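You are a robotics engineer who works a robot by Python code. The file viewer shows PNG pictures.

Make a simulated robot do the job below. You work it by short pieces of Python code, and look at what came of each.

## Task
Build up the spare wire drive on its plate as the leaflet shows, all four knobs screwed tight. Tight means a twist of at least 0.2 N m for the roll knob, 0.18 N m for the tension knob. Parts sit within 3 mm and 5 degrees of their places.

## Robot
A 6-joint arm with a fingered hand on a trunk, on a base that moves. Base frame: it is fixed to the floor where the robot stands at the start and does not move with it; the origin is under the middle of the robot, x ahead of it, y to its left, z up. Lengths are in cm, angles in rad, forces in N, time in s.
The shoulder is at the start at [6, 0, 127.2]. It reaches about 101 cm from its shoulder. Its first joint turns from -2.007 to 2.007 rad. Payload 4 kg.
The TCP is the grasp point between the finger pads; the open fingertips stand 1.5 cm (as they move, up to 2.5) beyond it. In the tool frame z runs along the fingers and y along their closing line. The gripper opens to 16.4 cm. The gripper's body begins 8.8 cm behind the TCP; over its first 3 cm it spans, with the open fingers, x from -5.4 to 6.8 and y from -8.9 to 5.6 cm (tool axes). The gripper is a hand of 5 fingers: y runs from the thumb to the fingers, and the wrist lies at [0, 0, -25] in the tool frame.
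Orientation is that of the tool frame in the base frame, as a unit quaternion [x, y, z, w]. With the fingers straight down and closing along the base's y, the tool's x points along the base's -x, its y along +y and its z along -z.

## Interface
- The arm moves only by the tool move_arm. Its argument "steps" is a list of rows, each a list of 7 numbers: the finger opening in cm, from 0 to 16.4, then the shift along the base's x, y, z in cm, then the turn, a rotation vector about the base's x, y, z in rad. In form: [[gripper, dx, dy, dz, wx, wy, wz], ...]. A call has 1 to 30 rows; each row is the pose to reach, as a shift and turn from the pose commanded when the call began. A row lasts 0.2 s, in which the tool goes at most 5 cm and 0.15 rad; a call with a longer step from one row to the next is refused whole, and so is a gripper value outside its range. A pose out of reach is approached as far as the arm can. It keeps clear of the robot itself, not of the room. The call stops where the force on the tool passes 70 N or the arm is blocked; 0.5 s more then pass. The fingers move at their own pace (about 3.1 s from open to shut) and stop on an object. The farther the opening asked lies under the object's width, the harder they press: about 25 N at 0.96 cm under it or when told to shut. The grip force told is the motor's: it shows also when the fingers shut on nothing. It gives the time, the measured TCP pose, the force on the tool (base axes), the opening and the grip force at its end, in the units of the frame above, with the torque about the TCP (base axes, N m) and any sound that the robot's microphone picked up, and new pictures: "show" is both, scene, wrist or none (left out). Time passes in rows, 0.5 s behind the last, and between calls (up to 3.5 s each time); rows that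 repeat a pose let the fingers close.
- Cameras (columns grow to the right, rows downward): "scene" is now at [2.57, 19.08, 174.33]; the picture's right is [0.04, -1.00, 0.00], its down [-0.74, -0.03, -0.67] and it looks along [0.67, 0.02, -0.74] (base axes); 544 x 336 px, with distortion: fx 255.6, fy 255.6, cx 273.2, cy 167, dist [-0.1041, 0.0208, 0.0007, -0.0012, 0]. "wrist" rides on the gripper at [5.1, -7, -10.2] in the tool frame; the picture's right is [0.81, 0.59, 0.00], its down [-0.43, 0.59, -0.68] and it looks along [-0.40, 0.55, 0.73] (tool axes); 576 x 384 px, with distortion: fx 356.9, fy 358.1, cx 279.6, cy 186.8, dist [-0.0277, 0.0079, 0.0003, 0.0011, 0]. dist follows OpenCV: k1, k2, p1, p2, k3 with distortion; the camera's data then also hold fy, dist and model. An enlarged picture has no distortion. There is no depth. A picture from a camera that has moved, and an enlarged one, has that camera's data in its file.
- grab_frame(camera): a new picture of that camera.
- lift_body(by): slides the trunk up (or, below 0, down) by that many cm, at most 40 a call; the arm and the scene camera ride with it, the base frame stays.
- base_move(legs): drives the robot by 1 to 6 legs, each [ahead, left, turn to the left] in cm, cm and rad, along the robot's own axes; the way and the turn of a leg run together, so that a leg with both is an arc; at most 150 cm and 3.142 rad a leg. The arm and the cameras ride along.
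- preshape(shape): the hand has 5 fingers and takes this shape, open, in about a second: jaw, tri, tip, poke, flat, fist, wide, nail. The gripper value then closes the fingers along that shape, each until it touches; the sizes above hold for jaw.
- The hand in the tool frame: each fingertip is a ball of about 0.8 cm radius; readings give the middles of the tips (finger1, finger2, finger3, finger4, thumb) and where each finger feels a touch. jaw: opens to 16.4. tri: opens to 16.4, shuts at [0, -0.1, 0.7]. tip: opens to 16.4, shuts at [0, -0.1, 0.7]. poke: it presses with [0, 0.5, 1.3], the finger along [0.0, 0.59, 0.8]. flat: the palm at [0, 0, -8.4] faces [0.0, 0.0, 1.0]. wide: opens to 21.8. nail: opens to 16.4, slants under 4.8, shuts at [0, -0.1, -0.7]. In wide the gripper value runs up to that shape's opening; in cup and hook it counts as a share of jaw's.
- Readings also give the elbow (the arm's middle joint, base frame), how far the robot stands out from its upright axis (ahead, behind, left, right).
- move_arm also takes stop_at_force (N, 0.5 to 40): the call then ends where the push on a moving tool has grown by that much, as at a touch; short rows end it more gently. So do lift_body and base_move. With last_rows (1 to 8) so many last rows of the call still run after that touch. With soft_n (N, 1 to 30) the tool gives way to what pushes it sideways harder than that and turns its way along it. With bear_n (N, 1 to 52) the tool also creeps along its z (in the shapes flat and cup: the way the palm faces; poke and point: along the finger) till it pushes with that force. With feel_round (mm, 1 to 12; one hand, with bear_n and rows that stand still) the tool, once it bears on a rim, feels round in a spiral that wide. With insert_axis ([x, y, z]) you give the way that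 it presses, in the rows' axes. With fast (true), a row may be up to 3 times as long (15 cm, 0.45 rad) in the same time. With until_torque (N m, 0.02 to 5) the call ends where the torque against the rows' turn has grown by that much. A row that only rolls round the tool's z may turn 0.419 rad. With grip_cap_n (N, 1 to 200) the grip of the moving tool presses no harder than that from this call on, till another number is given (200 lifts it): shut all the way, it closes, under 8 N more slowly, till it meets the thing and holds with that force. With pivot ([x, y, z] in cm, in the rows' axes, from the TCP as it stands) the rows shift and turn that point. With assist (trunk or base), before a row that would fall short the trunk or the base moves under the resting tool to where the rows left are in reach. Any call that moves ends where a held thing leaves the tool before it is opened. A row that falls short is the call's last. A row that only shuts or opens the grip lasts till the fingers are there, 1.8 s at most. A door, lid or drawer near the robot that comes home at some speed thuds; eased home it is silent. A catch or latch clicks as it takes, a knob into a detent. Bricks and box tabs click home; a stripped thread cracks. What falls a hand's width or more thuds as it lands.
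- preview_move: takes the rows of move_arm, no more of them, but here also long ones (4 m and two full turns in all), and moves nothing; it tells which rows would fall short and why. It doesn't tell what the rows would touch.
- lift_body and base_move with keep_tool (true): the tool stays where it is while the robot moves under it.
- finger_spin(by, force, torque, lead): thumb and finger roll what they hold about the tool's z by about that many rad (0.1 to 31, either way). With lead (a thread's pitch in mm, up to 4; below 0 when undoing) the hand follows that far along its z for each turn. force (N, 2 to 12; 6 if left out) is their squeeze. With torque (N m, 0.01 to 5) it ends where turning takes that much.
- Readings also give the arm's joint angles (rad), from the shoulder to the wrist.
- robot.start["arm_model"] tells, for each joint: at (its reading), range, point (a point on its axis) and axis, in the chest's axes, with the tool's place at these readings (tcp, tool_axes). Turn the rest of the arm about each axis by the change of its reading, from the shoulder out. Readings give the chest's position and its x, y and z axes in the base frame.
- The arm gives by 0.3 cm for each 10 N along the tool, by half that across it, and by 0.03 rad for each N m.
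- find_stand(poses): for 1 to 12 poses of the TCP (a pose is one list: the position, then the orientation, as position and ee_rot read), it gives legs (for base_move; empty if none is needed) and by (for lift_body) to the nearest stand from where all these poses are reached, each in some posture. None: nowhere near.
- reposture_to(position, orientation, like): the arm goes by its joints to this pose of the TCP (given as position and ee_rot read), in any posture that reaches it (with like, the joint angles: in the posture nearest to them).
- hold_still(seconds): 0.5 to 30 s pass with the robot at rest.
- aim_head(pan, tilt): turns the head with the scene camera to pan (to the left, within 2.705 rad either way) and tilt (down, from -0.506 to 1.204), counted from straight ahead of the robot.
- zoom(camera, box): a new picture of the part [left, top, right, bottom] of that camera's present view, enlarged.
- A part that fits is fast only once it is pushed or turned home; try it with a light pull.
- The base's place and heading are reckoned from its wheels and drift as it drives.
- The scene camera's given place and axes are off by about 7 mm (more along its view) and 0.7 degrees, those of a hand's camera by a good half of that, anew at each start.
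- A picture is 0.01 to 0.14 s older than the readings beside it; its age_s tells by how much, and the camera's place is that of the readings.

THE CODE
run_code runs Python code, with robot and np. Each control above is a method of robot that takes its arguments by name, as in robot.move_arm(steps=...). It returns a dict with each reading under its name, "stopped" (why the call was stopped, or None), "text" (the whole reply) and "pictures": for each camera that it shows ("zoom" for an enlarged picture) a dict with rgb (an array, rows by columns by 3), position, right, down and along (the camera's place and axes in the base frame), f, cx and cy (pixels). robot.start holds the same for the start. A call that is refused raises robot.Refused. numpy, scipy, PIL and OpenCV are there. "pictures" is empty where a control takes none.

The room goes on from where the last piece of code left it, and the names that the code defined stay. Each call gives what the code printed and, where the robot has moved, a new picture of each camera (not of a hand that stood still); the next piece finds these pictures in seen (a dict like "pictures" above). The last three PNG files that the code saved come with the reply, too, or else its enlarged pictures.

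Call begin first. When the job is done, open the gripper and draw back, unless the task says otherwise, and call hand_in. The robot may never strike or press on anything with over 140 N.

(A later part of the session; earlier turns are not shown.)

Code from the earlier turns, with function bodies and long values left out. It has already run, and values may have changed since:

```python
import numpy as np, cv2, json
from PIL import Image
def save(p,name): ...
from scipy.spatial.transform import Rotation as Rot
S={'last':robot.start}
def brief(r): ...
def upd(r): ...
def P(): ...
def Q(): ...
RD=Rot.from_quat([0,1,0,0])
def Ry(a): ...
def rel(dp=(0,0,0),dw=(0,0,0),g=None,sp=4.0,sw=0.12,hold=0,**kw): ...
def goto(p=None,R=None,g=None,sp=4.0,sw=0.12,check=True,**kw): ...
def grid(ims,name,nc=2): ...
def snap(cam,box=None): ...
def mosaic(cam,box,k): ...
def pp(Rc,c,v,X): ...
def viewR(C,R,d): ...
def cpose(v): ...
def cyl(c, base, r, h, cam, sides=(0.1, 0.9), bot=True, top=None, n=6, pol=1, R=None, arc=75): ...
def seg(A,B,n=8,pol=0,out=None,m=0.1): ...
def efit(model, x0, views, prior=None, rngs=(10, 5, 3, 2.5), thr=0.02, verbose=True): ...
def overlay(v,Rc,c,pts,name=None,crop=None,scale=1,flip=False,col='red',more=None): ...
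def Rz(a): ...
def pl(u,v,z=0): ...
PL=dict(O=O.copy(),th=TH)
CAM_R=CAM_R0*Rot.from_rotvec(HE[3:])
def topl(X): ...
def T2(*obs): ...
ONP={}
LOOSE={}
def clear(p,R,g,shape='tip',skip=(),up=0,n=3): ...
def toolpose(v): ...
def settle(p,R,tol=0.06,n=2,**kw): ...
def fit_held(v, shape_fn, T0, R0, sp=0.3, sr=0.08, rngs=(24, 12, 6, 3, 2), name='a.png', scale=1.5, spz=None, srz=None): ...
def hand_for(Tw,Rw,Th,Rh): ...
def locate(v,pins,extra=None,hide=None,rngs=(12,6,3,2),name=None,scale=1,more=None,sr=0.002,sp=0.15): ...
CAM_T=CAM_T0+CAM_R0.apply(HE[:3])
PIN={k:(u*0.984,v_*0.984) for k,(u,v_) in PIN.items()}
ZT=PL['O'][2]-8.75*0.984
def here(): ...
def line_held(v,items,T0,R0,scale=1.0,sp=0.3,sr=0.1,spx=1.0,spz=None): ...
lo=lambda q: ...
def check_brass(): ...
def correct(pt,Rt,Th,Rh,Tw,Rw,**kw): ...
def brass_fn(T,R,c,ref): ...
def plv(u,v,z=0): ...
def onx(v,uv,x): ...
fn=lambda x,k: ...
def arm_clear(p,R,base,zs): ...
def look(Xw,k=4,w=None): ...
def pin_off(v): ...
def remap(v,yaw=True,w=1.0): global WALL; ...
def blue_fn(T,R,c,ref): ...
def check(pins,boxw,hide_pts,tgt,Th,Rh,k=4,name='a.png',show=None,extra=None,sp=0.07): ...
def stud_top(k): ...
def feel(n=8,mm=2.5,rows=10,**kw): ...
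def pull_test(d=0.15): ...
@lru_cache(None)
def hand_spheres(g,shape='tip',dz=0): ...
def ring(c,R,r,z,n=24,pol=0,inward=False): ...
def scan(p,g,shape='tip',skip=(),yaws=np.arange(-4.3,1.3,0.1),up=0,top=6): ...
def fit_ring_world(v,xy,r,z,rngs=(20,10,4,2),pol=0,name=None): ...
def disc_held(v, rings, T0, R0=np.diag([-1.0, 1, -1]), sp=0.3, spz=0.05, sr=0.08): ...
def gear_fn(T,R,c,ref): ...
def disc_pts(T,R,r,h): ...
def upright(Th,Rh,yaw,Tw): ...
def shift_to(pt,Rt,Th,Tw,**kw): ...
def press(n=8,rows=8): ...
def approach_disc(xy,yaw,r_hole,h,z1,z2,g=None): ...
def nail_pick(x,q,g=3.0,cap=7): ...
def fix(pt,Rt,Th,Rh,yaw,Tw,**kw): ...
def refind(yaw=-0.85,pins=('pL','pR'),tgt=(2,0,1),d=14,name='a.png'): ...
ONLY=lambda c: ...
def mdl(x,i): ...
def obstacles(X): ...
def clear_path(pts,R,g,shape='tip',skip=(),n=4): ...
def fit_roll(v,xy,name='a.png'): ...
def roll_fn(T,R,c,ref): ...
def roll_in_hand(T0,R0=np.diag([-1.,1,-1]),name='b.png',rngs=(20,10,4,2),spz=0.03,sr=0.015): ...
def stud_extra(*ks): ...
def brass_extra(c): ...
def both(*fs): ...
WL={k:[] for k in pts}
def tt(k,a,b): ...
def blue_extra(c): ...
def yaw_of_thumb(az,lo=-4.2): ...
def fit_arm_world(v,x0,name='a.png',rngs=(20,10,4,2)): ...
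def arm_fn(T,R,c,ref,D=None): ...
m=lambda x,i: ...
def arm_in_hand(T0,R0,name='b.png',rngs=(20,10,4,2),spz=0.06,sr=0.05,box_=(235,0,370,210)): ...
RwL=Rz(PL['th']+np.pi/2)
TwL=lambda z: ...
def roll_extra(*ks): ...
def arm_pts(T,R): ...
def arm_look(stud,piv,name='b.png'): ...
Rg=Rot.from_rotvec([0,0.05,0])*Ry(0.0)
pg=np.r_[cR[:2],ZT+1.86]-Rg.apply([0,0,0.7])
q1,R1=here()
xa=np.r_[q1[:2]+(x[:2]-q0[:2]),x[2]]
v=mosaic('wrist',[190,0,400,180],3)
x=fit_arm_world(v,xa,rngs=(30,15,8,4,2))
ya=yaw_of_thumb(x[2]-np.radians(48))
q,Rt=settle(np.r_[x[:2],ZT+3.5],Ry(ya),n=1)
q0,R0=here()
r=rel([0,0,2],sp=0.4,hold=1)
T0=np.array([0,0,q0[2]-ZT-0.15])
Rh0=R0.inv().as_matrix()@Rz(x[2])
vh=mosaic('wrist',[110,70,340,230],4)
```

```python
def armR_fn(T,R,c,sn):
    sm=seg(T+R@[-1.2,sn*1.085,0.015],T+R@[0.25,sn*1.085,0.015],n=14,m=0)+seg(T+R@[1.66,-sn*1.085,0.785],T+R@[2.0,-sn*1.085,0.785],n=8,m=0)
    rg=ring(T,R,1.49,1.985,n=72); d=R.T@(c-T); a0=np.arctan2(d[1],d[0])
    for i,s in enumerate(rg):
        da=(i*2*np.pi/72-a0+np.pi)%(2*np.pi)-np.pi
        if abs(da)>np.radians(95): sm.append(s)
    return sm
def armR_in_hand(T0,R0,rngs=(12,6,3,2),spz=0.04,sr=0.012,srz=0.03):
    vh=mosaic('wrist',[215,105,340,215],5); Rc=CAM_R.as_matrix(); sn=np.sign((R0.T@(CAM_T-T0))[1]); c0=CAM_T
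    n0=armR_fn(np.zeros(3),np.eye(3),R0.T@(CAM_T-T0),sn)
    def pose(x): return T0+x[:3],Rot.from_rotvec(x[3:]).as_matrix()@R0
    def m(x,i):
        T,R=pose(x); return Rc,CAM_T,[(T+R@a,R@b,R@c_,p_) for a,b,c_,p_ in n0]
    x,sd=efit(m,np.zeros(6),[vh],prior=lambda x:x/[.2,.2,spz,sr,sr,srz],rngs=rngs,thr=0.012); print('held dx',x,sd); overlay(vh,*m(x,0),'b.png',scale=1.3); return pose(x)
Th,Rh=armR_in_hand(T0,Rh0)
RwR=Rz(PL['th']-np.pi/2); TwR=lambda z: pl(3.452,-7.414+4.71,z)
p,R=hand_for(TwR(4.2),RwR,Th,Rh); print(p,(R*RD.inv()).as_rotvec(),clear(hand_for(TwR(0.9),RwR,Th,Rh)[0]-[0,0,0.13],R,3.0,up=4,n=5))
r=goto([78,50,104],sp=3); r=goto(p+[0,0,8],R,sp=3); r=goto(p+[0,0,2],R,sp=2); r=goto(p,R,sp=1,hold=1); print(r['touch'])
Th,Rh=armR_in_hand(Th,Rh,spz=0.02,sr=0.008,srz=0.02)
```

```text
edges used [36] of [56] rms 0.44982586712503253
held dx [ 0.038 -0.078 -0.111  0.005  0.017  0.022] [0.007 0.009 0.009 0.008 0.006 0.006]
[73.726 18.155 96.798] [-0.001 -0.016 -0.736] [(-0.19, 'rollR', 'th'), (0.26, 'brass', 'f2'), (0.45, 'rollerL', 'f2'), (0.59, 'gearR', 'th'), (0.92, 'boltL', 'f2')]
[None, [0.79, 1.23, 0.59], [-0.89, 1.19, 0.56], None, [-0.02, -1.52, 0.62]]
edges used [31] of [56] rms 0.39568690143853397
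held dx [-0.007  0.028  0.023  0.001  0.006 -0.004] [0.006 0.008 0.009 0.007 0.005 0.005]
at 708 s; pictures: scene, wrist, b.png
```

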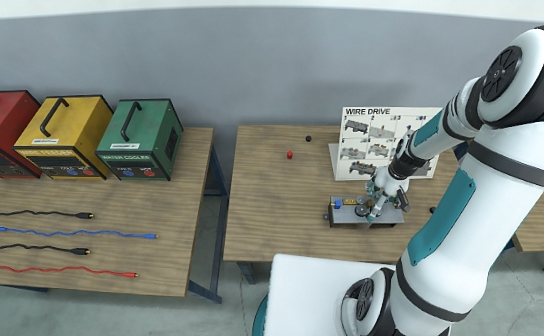

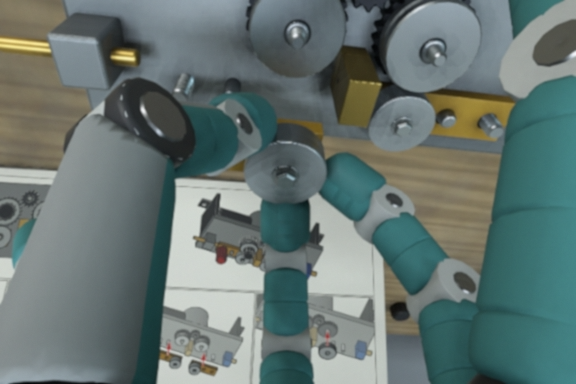

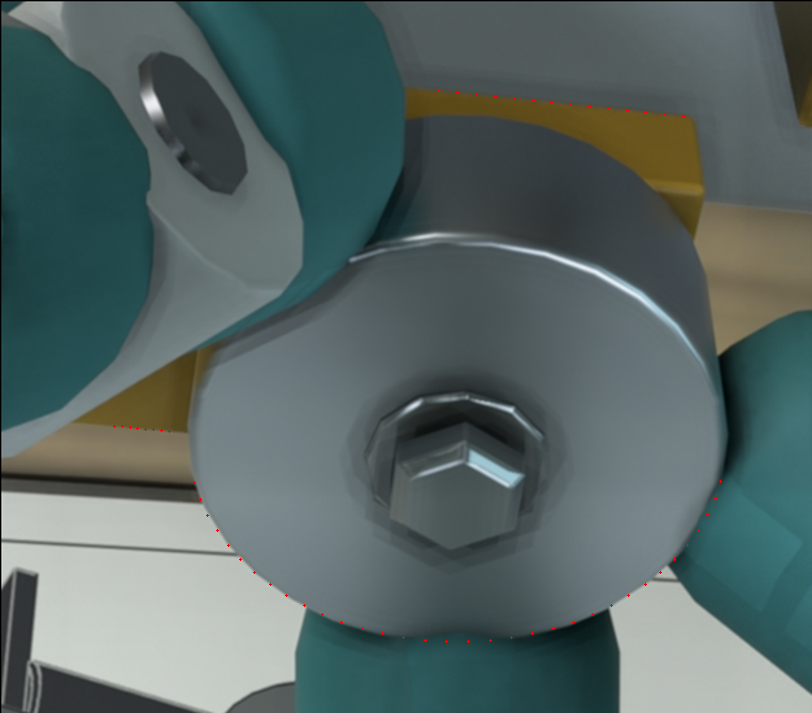

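```python
def thr_extra(*ks): return lambda c: sum([cyl(None,pl(*PIN[k],1.73),0.305,0,c,sides=None,bot=False,top='all',n=6) for k in ks],[])
def checkR(): return check([],[260,10,510,170],arm_pts(Th,Rh),[3.452,-2.704],Th,Rh,k=4,extra=both(stud_extra('shR','shL'),roll_extra('shR'),brass_extra,thr_extra('sL')),sp=0.07)
pt,Rt,v=checkR()
r=correct(pt,Rt,Th,Rh,TwR(2.0),RwR,sp=0.4,stop_at_force=2.5)
Th,Rh=armR_in_hand(Th,Rh,spz=0.01,sr=0.005,srz=0.01)
pt,Rt,v=checkR()
for s_,k in((4.71,'sR'),(2.505,'pR')): print(k,topl(pt+Rt.apply(Th+Rh@[s_,0,0]))-[*PIN[k],0])
```

```text
edges used [39] of [101] rms 0.665907185326902
locate dx [ 0.112  0.018 -0.155  0.001 -0.     0.005] sd [0.012 0.007 0.02  0.001 0.002 0.001]
part at (plate axes) [ 3.523 -2.698  4.028] off [0.071 0.006] rot [ 0.008  0.012 -1.567]
edges used [29] of [56] rms 0.2941265618159263
held dx [ 0.    -0.005 -0.006  0.     0.001 -0.   ] [0.005 0.007 0.007 0.005 0.004 0.004]
edges used [37] of [91] rms 0.4496267891224586
locate dx [-0.003 -0.027 -0.049  0.001  0.    -0.   ] sd [0.009 0.007 0.016 0.002 0.002 0.001]
part at (plate axes) [ 3.313 -2.785  2.218] off [-0.139 -0.081] rot [-0.009  0.002 -1.57 ]
sR [-0.132 -0.08   2.239]
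pR [-0.139 -0.082  2.229]
at 710 s; pictures: scene, wrist, b.png, a.png
```

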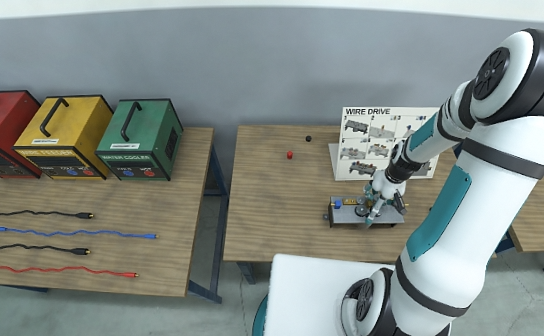

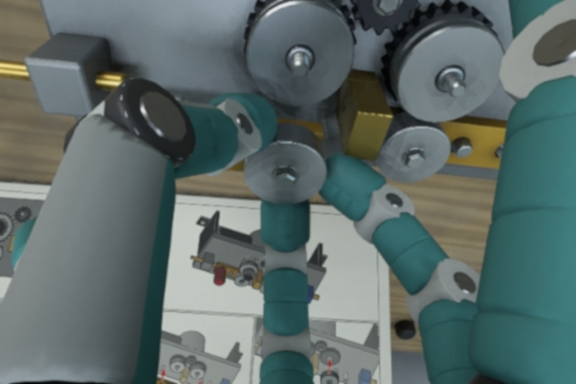

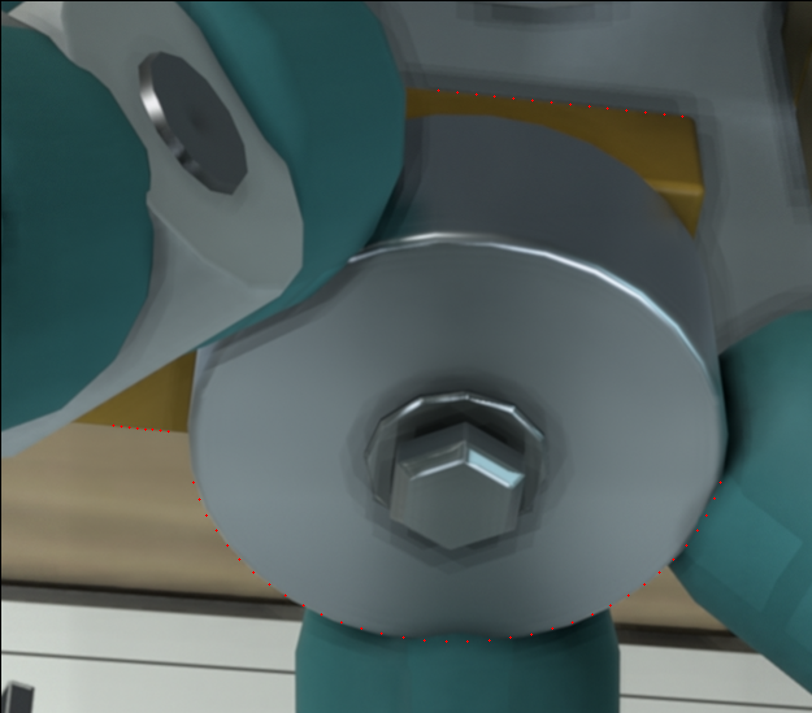

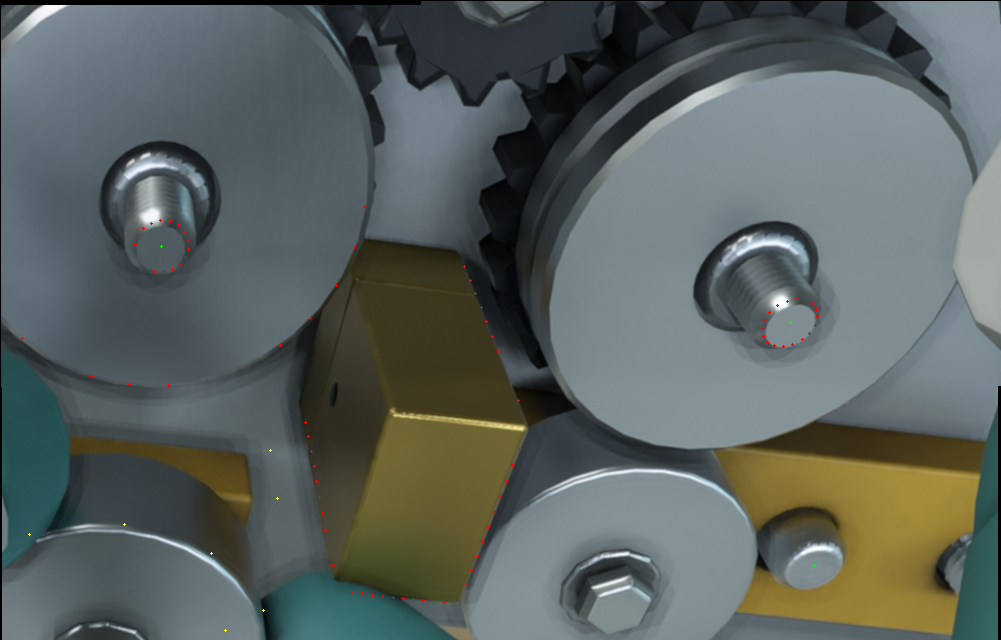

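```python
r=correct(pt,Rt,Th,Rh,TwR(1.92),RwR,sp=0.4,stop_at_force=2.5)
pt,Rt,v=checkR(); e=topl(pt+Rt.apply(Th+Rh@[4.71,0,0]))-[*PIN['sR'],0]; print(e)
if np.linalg.norm(e[:2])>0.035: r=rel(plv(-e[0]*0.8,-e[1]*0.8,0),hold=1)
r=rel([0,0,-1.3],sp=0.06,stop_at_force=2.5); print(r.get('touch'),r.get('heard'),r['wrist_torque'],r['force'])
Th2,Rh2=armR_in_hand(Th,Rh,spz=0.03,sr=0.03,srz=0.02)
pt,Rt,v=checkR()
for s_,k in((4.71,'sR'),(2.505,'pR')): print(k,topl(pt+Rt.apply(Th2+Rh2@[s_,0,0]))-[*PIN[k],0])
```

```text
edges used [31] of [91] rms 0.49013712453300123
locate dx [ 0.044 -0.061 -0.059  0.    -0.001 -0.002] sd [0.008 0.006 0.013 0.002 0.002 0.001]
part at (plate axes) [ 3.465 -2.58   1.88 ] off [0.013 0.124] rot [ 0.005  0.001 -1.572]
[0.011 0.124 1.863]
STOPPED stopped in row 21: the force on the tool changed by as much as was asked; the commanded pose now lies on the row's line, as far along as the tool got
[None, [0.94, 1.18, 0.69], [-0.74, 1.13, 0.65], None, [0.12, -1.52, 0.54]] None [0.06, 0.01, -0.02] [-0.2, 1.5, 0.0]
edges used [21] of [56] rms 0.4353315269130811
held dx [ 0.032  0.094  0.037 -0.05   0.014  0.004] [0.011 0.014 0.02  0.015 0.012 0.009]
edges used [25] of [83] rms 0.39339283743138687
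locate dx [ 0.066 -0.012 -0.058 -0.    -0.001  0.   ] sd [0.008 0.007 0.013 0.002 0.002 0.001]
part at (plate axes) [ 3.503 -2.783  0.648] off [ 0.051 -0.079] rot [ 0.003  0.004 -1.57 ]
sR [0.098 0.013 0.383]
pR [0.095 0.009 0.49 ]
at 716 s; pictures: scene, wrist, b.png, a.png
```

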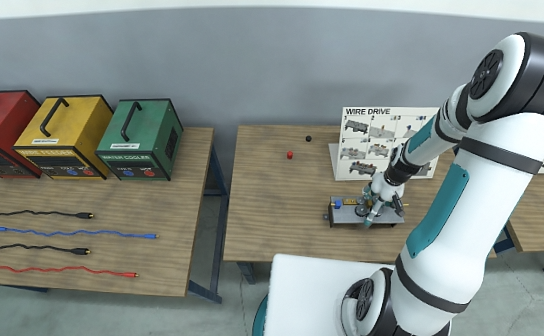

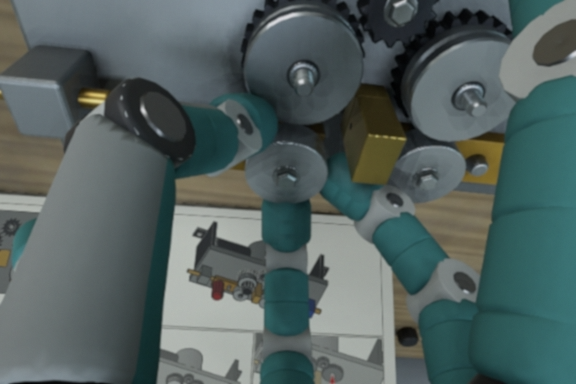

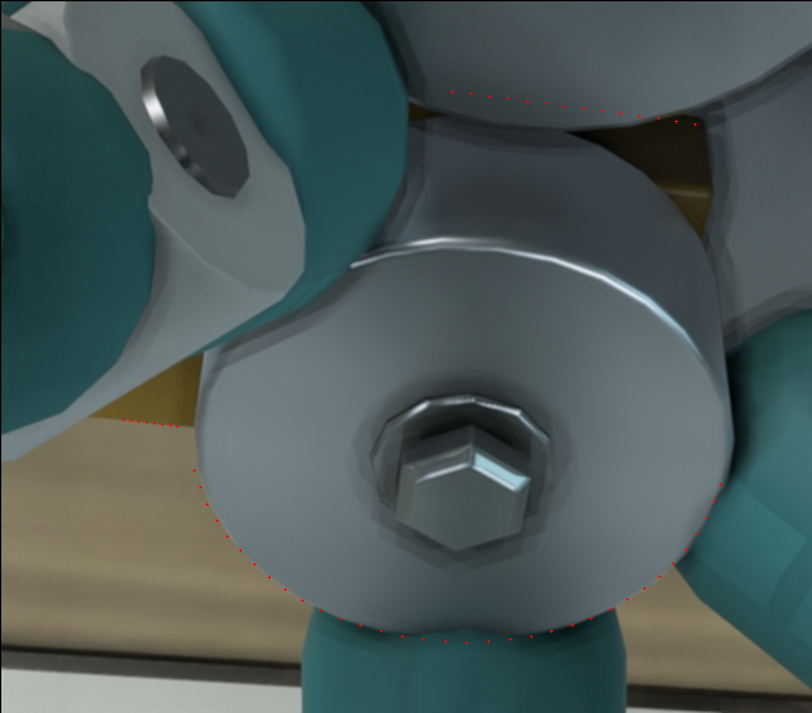

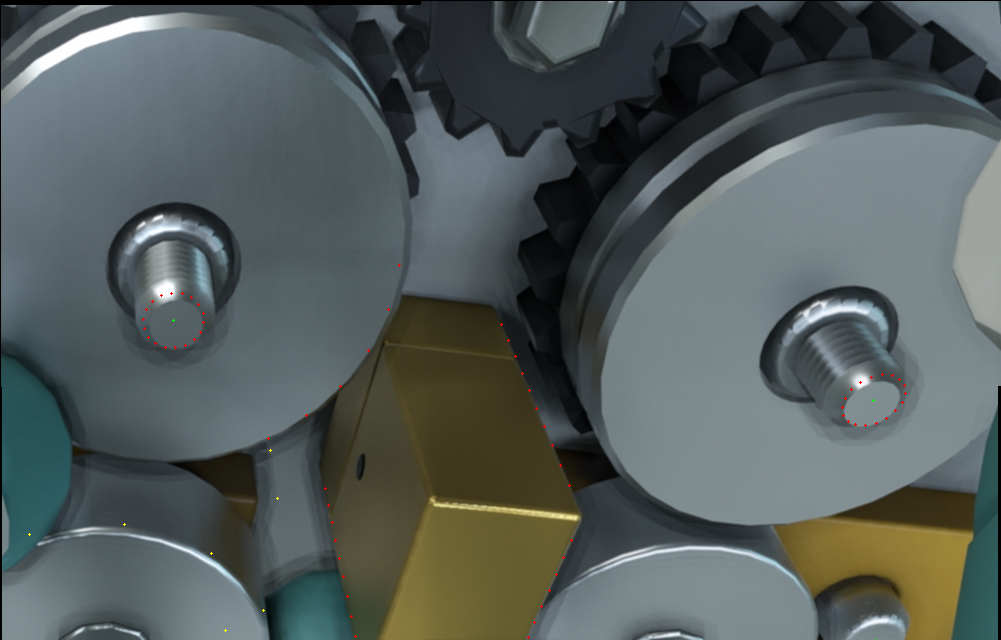

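```python
r=rel([0,0,0.05],g=3.5,hold=4); print(r['width'],r.get('touch'),r.get('heard'),r['mean force'])
r=rel([0,0,2.4],sp=0.4,hold=1,stop_at_force=4); print(r.get('heard'),r.get('touch'))
ONP['rollerR']=('cyl',3.452,-2.704,0.8,1.5,1.2); ONP['boltR']=('cyl',3.452,-2.704,2.0,0.4,0.42); ONP['barR']=('box',3.452,-4.95,0,2.2,7.1,0.8)
r=goto(pl(3.452,-2.704,5.4),Ry(-0.82),g=0.9,hold=3); settle(pl(3.452,-2.704,5.0),Ry(-0.82),n=1)
r=rel([0,0,-1.7],sp=0.15,stop_at_force=3); q,Rt=here(); print(topl(q),r.get('touch'),r.get('heard'))
r=press(9,6)
r=rel([0,0,3],sp=1); r=rel([-1,0,6],sp=2); r=rel(g=16.4,hold=8)
p,R=viewR(pl(2,0,1),Ry(-0.2),12); r=goto(p,R,hold=1)
v=mosaic('wrist',[130,60,450,300],3); pt,Rt=locate(v,[],extra=both(stud_extra('shL','shR'),thr_extra('sL','sR'),brass_extra),rngs=(14,8,4,2),sp=0.1,name='a.png',scale=1.2,more=lambda pt,Rt:[(arm_fn(TwL(0),RwL,None,None)+arm_fn(TwR(0),RwR,None,None),'yellow')]); remap(v,yaw=False,w=0.5)
```

```text
3.6 None None [0.14, -0.32, 0.43]
None None
at [73.669 18.114 95.602] err [-0.006  0.006  0.106] [-0.002 -0.    -0.004]
STOPPED stopped in row 12: the force on the tool changed by as much as was asked; the commanded pose now lies on the row's line, as far along as the tool got
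[ 3.4   -2.499  3.72 ] None None
{'stopped': None, 'heard': None, 'mean force': [-0.91, -0.6, 8.65], 'force': [-0.9, 0.4, 10.2], 'touch': [None, [0.57, 0.87, 1.44], [-0.32, 0.97, 1.3], None, [0.16, -1.41, 1.57]]} [ 3.4   -2.537  3.664]
edges used [57] of [112] rms 0.3894662103053999
locate dx [-0.081 -0.002 -0.049 -0.002 -0.     0.   ] sd [0.018 0.016 0.021 0.001 0.002 0.001]
remap [0.074 0.042 0.038] yaw 0.0 {'O': array([70.043, 20.53 , 90.496]), 'th': np.float64(0.08504927140600517)}
at 735 s; pictures: scene, wrist, a.png
```

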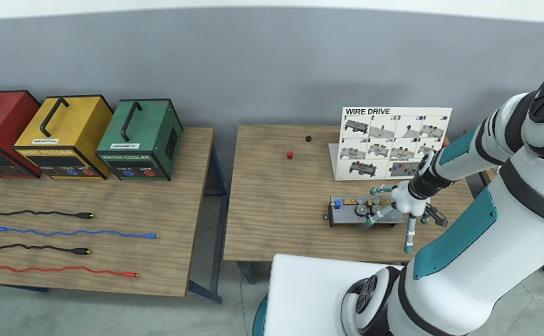

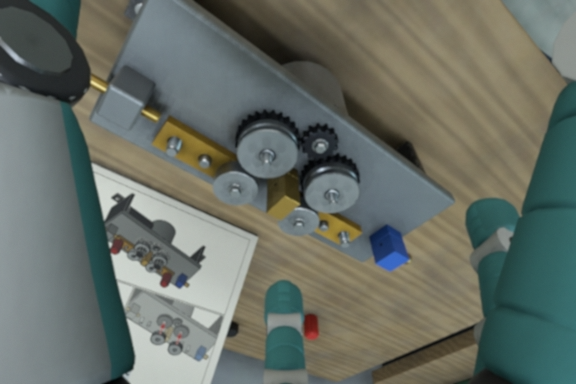

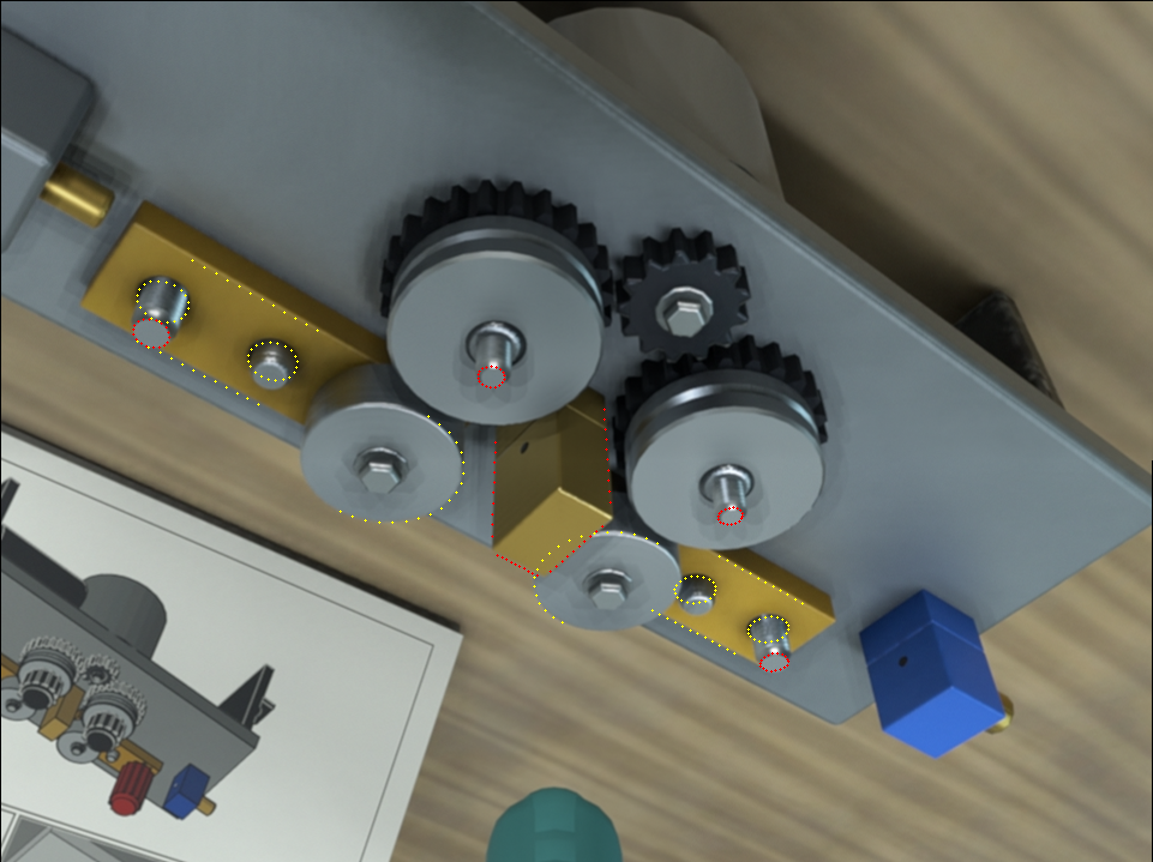

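```python
a1=look(pl(*PIN['shR'],2.4),6); a2=look(pl(*PIN['sR'],1.3),6)
def crop_at(v,X,w=70,s=4):
    u=pp(*cpose(v),v,X)[0]; im=Image.fromarray(v['rgb']).crop((int(u[0]-w),int(u[1]-w),int(u[0]+w),int(u[1]+w))).resize((2*w*s,2*w*s),Image.BICUBIC); return np.array(im)
grid([crop_at(a1,pl(*PIN['shR'],2.4)),crop_at(a2,pl(*PIN['sR'],1.3))],'a.png')
for v_,X_ in((a1,pl(*PIN['shR'],2.4)),(a2,pl(*PIN['sR'],1.3))): print('px per cm up',np.linalg.norm(np.diff(pp(*cpose(v_),v_,np.array([X_,X_+[0,0,1]])),axis=0))*4)
BRk=np.array([75,-9.5,ZT+1]); WL['blkR']=[]
r=goto([70,0,104],Ry(-0.4))
for yaw in(-0.9,0.2):
    p,R=viewR(BRk,Ry(yaw),12); print(p,clear(p,R,16.4,up=6)); r=goto(p+[0,0,10],R); r=goto(p,R,hold=1); WL['blkR'].append(look(BRk,4))
grid([v['rgb'] for v in WL['blkR']],'b.png')
```

```text
px per cm up 256.7816767699707
px per cm up 250.64384727872945
[66.827 -9.843 91.666] [(6.78, 'blkR', 'f3'), (7.58, 'tube', 'f2'), (8.28, 'table', 'f2')]
[ 71.599 -16.939  91.666] [(6.78, 'blkR', 'f3'), (8.28, 'table', 'f2'), (12.04, 'prop', 'f4')]
at 744 s; pictures: scene, wrist, a.png, b.png
```

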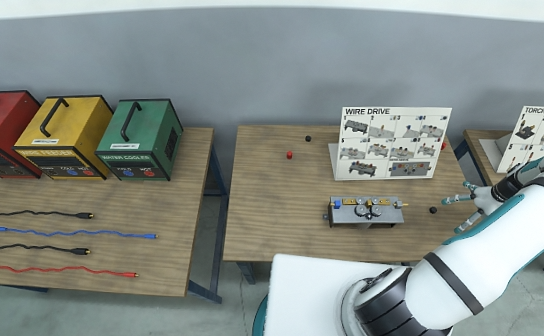

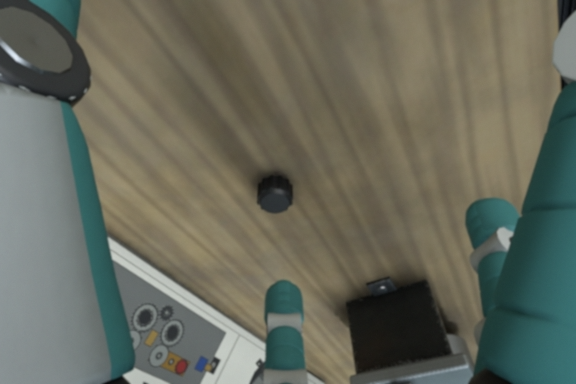

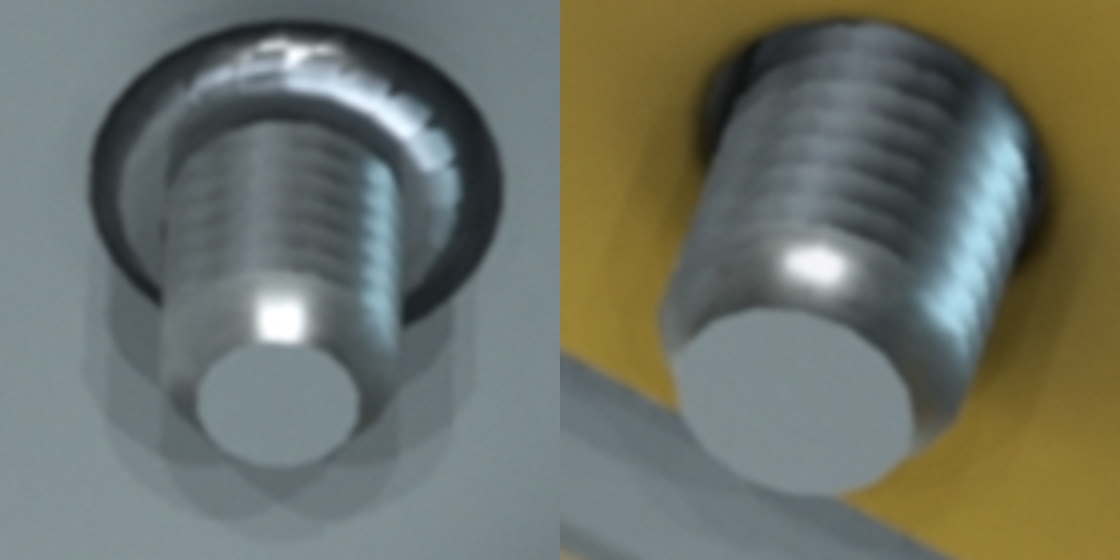

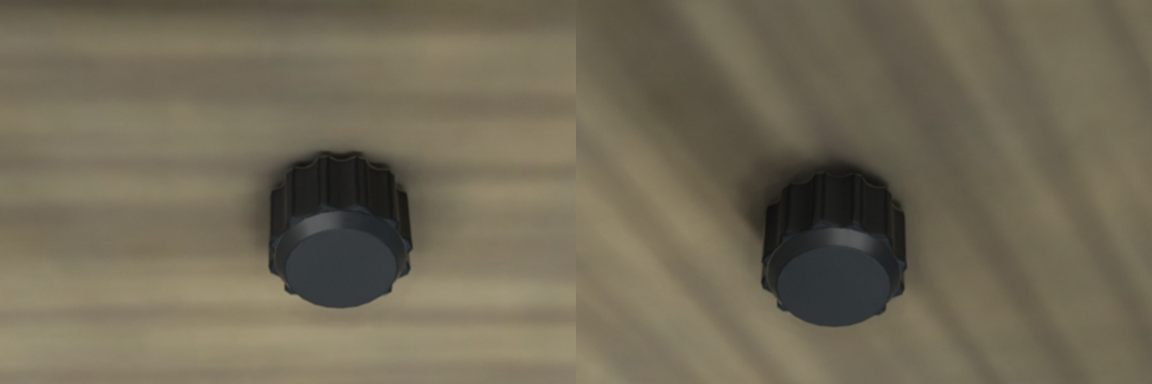

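```python
kb,e=T2((WL['blkR'][0],(341.5,268)),(WL['blkR'][1],(833-576,286))); print(kb,kb[2]-ZT,e)
Wk=WL['blkR']; x,sd=efit(lambda x,i:(*cpose(Wk[i]),ring([x[0]+i*x[4],x[1]+i*x[5],ZT],np.eye(3),x[2],x[3],n=30)),[kb[0],kb[1],0.98,kb[2]-ZT,0,0],Wk,rngs=(5,2),prior=lambda x:np.r_[x[4:]/0.05],thr=0.01); print(x)
HK=1.8; RK=0.975; LOOSE['blkR']=(kb[0],kb[1],1.25,1.8)
yk=-0.9; print(clear(np.r_[kb[:2],ZT+2.1],Ry(yk),3.6,skip=('table','blkR'),up=8))
r=goto(np.r_[kb[:2],ZT+12],Ry(yk),g=3.8); r=rel(g=3.8,hold=5); r=goto(np.r_[kb[:2],ZT+4.2],Ry(yk),sp=2,hold=1)
v=look(np.r_[kb[:2],ZT+1.5],4); x=fit_ring_world(v,kb[:2],RK,HK+0.1,name='a.png',rngs=(16,8,4,2)); q,Rt=toolpose(v); print(x-kb[:2],x-q[:2],q[2]-ZT)
```

```text
[76.041 -8.488 83.753] 1.8667164929179023 [0.049 0.049]
edges used [16, 19] of [30, 30] rms 0.4116697801705287
[75.967 -8.523  0.984  1.919  0.106  0.076]
[(9.11, 'plate', 'f1'), (9.3, 'tube', 'f2'), (9.51, 'prop', 'f3')]
edges used [12] of [24] rms 0.44543299157952254
[-0.058 -0.123] [ 0.233 -0.049] 4.027044597440508
at 749 s; pictures: scene, wrist, a.png
```

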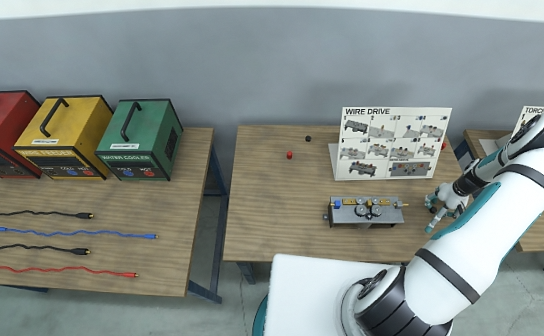

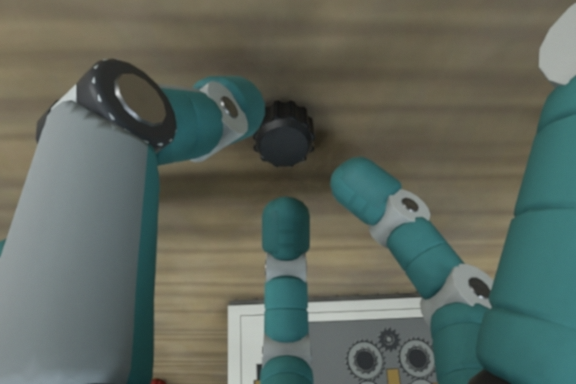

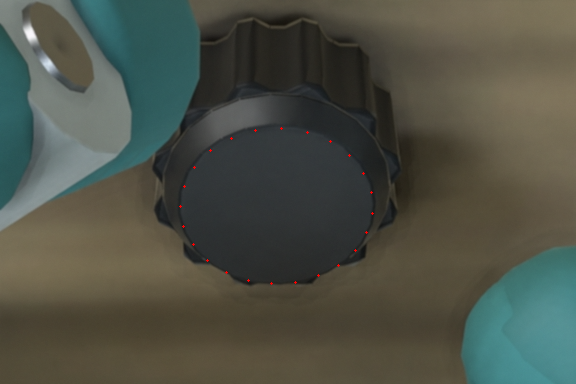

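```python
import inspect
print(P(), Q(), S, x, q)
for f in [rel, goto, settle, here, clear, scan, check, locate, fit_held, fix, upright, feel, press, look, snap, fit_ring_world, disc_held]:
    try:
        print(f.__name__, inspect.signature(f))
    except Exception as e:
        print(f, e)
print(PL); print(ONP); print(LOOSE)
v=snap('wrist'); save(v['rgb'],'w.png') if False else None
```

```text
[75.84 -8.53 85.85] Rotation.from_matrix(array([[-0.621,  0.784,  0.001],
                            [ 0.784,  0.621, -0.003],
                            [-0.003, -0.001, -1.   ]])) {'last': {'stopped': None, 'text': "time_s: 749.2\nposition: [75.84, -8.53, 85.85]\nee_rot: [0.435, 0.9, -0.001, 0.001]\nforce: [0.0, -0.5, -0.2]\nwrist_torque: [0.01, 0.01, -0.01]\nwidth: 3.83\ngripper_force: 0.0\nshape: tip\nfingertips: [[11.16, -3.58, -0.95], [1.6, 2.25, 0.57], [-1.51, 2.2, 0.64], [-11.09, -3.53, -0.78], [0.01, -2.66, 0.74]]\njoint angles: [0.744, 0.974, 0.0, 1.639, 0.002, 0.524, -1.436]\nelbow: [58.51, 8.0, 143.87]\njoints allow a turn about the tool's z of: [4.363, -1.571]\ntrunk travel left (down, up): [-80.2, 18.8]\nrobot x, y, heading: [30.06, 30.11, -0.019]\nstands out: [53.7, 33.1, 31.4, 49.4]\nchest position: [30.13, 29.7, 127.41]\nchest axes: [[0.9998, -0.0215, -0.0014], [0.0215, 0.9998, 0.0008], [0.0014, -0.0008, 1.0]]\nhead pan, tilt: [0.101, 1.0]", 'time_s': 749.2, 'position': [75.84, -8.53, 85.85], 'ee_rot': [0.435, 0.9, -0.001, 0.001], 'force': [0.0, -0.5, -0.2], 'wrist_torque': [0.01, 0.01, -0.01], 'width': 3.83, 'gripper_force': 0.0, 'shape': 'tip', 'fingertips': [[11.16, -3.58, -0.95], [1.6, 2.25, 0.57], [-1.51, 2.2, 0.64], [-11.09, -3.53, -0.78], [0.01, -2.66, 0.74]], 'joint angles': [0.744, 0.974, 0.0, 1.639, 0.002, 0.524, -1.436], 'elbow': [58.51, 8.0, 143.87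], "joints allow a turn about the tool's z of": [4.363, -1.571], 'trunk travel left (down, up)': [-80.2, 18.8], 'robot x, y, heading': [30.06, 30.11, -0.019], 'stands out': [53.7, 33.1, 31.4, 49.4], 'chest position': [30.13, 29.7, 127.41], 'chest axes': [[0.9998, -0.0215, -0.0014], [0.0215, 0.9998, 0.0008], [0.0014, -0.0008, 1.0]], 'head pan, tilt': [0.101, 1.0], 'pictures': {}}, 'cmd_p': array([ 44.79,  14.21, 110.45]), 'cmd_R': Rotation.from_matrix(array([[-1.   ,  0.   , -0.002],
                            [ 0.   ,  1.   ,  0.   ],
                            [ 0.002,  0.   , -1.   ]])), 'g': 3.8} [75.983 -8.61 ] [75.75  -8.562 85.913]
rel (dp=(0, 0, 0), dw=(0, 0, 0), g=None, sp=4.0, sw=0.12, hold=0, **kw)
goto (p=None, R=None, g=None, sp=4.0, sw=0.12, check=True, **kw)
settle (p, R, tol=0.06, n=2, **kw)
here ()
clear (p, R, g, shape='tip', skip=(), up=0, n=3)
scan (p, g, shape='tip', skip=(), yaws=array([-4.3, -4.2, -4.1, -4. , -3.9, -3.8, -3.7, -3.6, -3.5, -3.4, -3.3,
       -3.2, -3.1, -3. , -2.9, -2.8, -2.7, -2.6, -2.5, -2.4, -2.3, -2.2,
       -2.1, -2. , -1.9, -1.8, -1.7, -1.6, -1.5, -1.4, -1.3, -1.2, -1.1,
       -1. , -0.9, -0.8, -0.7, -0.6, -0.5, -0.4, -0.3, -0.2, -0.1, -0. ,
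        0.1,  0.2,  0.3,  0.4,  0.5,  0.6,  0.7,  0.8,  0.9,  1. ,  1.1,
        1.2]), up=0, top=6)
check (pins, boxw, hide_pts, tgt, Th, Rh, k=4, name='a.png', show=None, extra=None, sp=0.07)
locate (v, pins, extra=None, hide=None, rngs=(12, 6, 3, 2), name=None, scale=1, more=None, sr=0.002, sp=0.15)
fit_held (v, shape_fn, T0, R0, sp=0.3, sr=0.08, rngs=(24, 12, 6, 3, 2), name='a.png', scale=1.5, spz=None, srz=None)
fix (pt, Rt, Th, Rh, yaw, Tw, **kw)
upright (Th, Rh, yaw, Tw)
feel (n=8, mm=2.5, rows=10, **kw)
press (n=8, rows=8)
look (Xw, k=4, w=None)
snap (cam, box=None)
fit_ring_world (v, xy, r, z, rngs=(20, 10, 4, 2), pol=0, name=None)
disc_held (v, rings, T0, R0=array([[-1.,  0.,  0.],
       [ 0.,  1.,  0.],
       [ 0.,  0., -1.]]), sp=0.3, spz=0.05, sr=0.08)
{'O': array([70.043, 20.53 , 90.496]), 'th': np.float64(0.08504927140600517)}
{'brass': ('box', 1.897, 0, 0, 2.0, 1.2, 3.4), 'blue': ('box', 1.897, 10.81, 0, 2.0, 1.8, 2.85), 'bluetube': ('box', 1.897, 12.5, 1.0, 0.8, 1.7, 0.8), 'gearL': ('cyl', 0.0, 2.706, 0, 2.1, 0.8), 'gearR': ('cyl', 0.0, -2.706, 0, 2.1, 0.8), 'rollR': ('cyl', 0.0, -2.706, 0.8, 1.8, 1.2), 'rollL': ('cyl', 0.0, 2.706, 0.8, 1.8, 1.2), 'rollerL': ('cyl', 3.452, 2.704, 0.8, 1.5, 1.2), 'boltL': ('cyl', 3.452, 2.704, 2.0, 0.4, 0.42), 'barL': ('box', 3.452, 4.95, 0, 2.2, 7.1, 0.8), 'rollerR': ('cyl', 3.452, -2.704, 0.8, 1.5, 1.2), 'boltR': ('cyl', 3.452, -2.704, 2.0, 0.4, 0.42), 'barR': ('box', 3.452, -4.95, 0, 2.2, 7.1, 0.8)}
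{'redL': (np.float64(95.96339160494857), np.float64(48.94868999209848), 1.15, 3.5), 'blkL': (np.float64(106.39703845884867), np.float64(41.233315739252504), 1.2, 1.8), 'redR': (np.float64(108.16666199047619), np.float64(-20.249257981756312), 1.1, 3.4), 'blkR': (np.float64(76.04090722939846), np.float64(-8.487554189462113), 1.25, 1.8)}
at 749 s; pictures: none, as the robot has not moved
```

```python
from PIL import Image
v=snap('wrist'); Image.fromarray(v['rgb']).resize((1152,768)).save('w.png')
v2=look(pl(1.5,0,1),k=5); Image.fromarray(v2['rgb']).save('s.png')
v3=snap('scene'); Image.fromarray(v3['rgb']).resize((1088,672)).save('s2.png')
```

```text
at 749 s; pictures: w.png, s.png, s2.png
```

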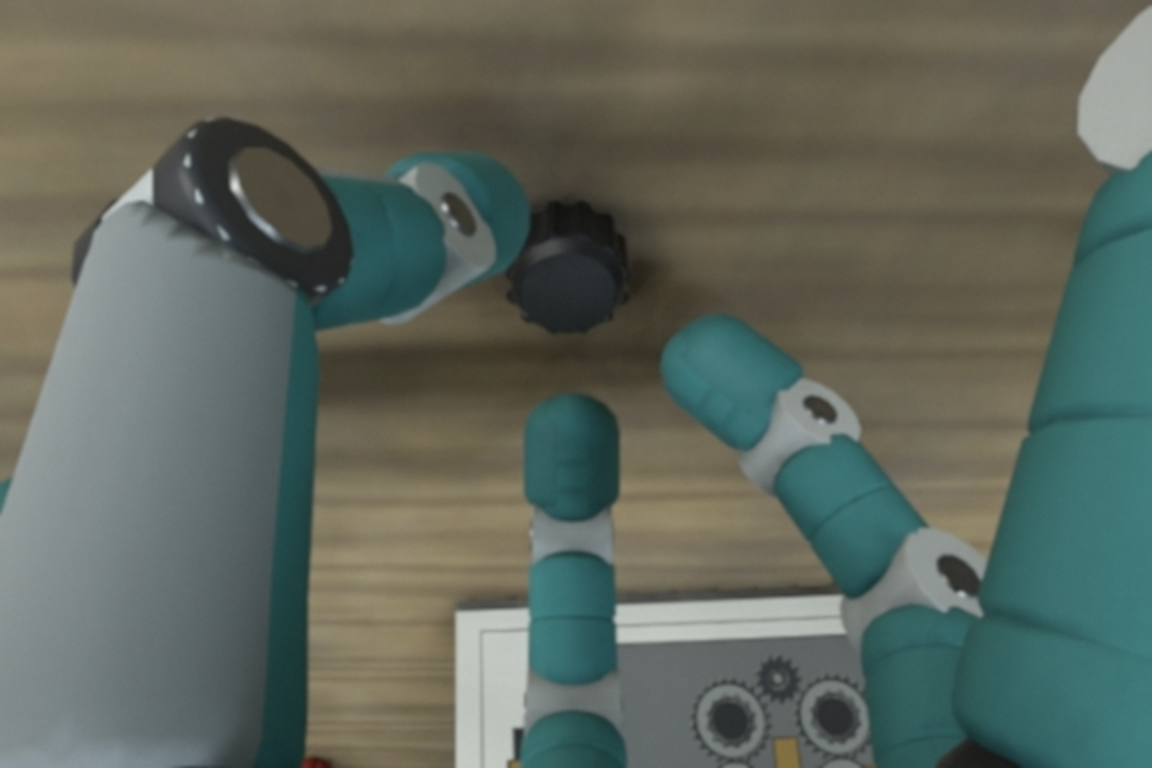

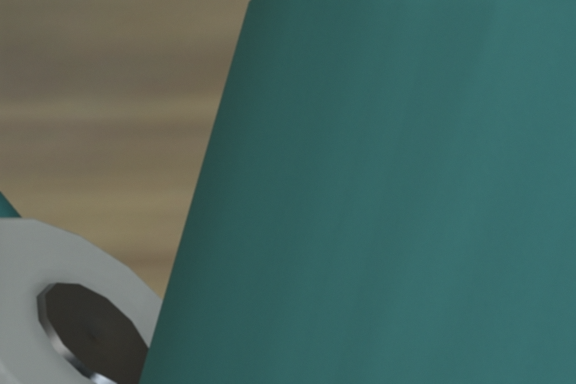

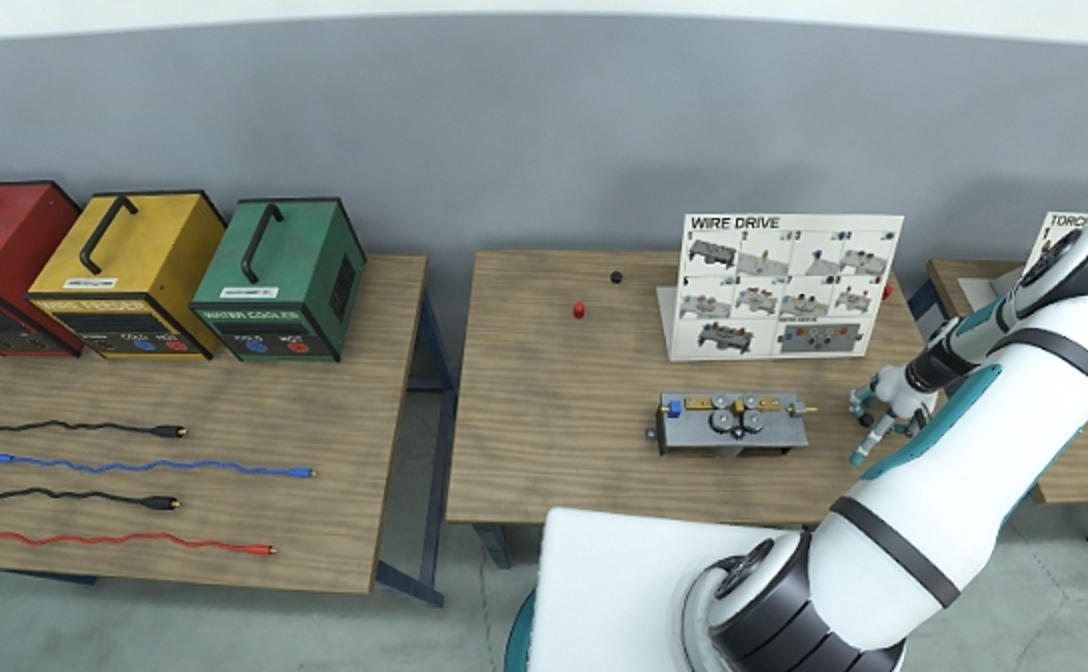

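```python
a=robot.zoom(camera='scene',box=[335,130,440,185]); Image.fromarray(a['pictures']['zoom']['rgb']).resize((1088,int(1088*a['pictures']['zoom']['rgb'].shape[0]/a['pictures']['zoom']['rgb'].shape[1]))).save('a.png')
a=robot.zoom(camera='scene',box=[322,183,412,233]); Image.fromarray(a['pictures']['zoom']['rgb']).resize((1088,int(1088*a['pictures']['zoom']['rgb'].shape[0]/a['pictures']['zoom']['rgb'].shape[1]))).save('b.png')
```

```text
at 749 s; pictures: a.png, b.png
```

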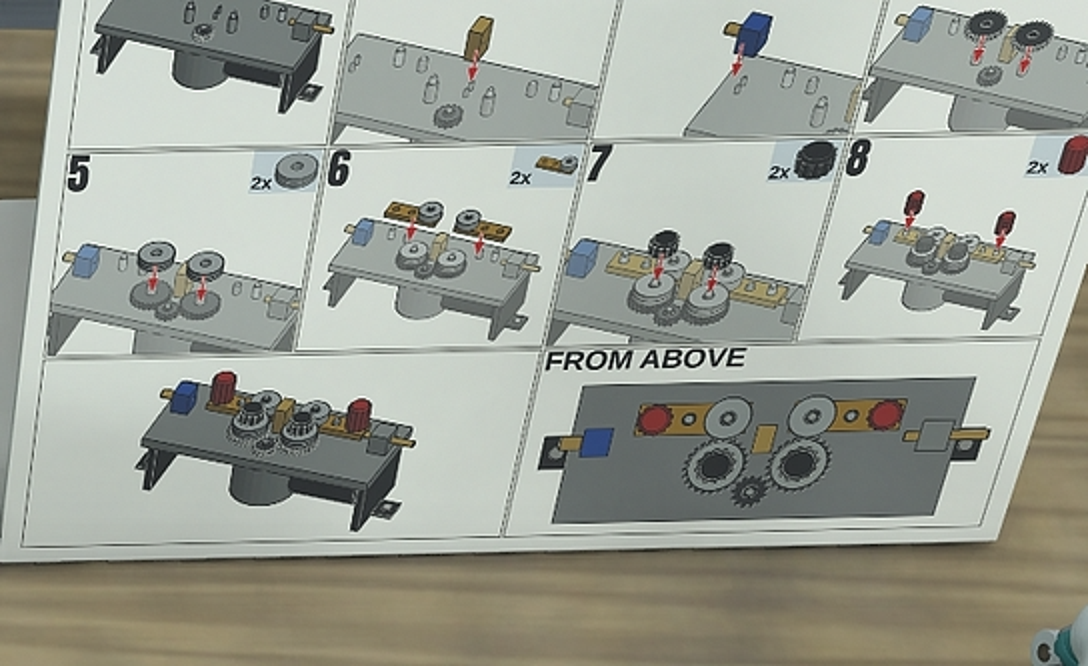

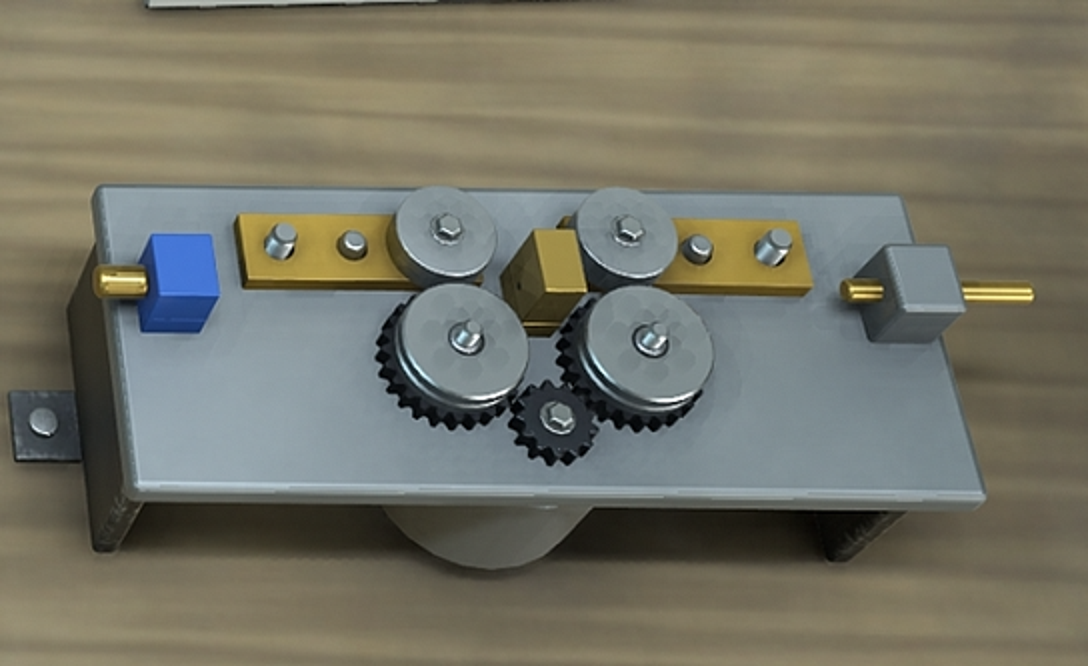

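```python
rel([*(x-q[:2]),0],hold=1)
q,Rt=here(); print(q, q[2]-ZT)
r=rel([0,0,ZT+2.1-q[2]],sp=1.0,hold=1,stop_at_force=4); brief(r)
q,Rt=here(); print(q,q[2]-ZT, x-q[:2])
v=look([*x,ZT+1],k=3); save(v,'a.png')
```

```text
[76.085 -8.734 85.948] 4.061538983058284
{'stopped': None, 'time_s': 750.9, 'position': [76.17, -8.59, 84.15], 'ee_rot': [0.435, 0.9, -0.001, 0.001], 'force': [0.1, -0.4, -0.2], 'wrist_torque': [0.0, 0.03, -0.02], 'width': 3.83, 'gripper_force': 0.1, 'joint angles': [0.74, 1.023, 0.0, 1.604, 0.002, 0.511, -1.433]}
[76.222 -8.616 84.059] 2.172752498499378 [-0.238  0.005]
at 751 s; pictures: scene, wrist, a.png
```

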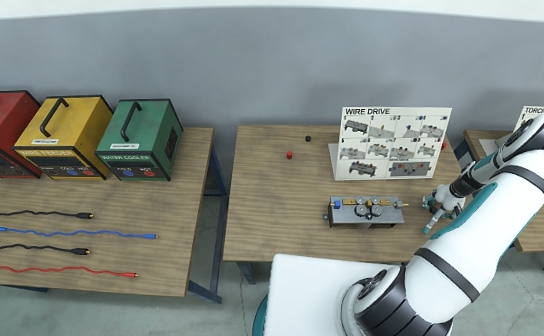

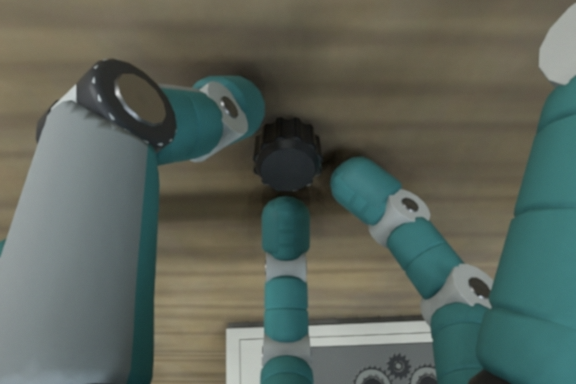

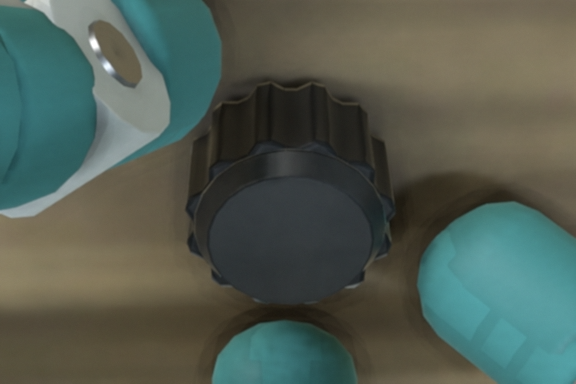

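```python
print(v['rgb'].shape, v['f'],v['cx'],v['cy'])
x2=fit_ring_world(v,x,RK,HK+0.1,name='b.png'); print(x2, x2-q[:2])
Rc,c=cpose(v)
from PIL import ImageDraw
im=Image.fromarray(v['rgb']).resize((1152,768),Image.BICUBIC); d=ImageDraw.Draw(im); k=1152/v['rgb'].shape[1]
for r_,z_,col in [(RK,HK+0.1,'red'),(1.25,0.1,'lime'),(1.25,1.5,'yellow'),(1.13,1.5,'cyan')]:
    uv=pp(Rc,c,v,np.array([s[0] for s in ring([*x2,ZT],np.eye(3),r_,z_,n=72)]))
    for u in uv: d.ellipse([(u[0]+.5)*k-1,(u[1]+.5)*k-1,(u[0]+.5)*k+1,(u[1]+.5)*k+1],fill=col)
im.save('a.png')
```

```text
(384, 576, 3) 1066.6 265.9 291.7
edges used [19] of [24] rms 0.45621983394116766
[76.079 -8.602] [-0.143  0.013]
at 751 s; pictures: b.png, a.png
```

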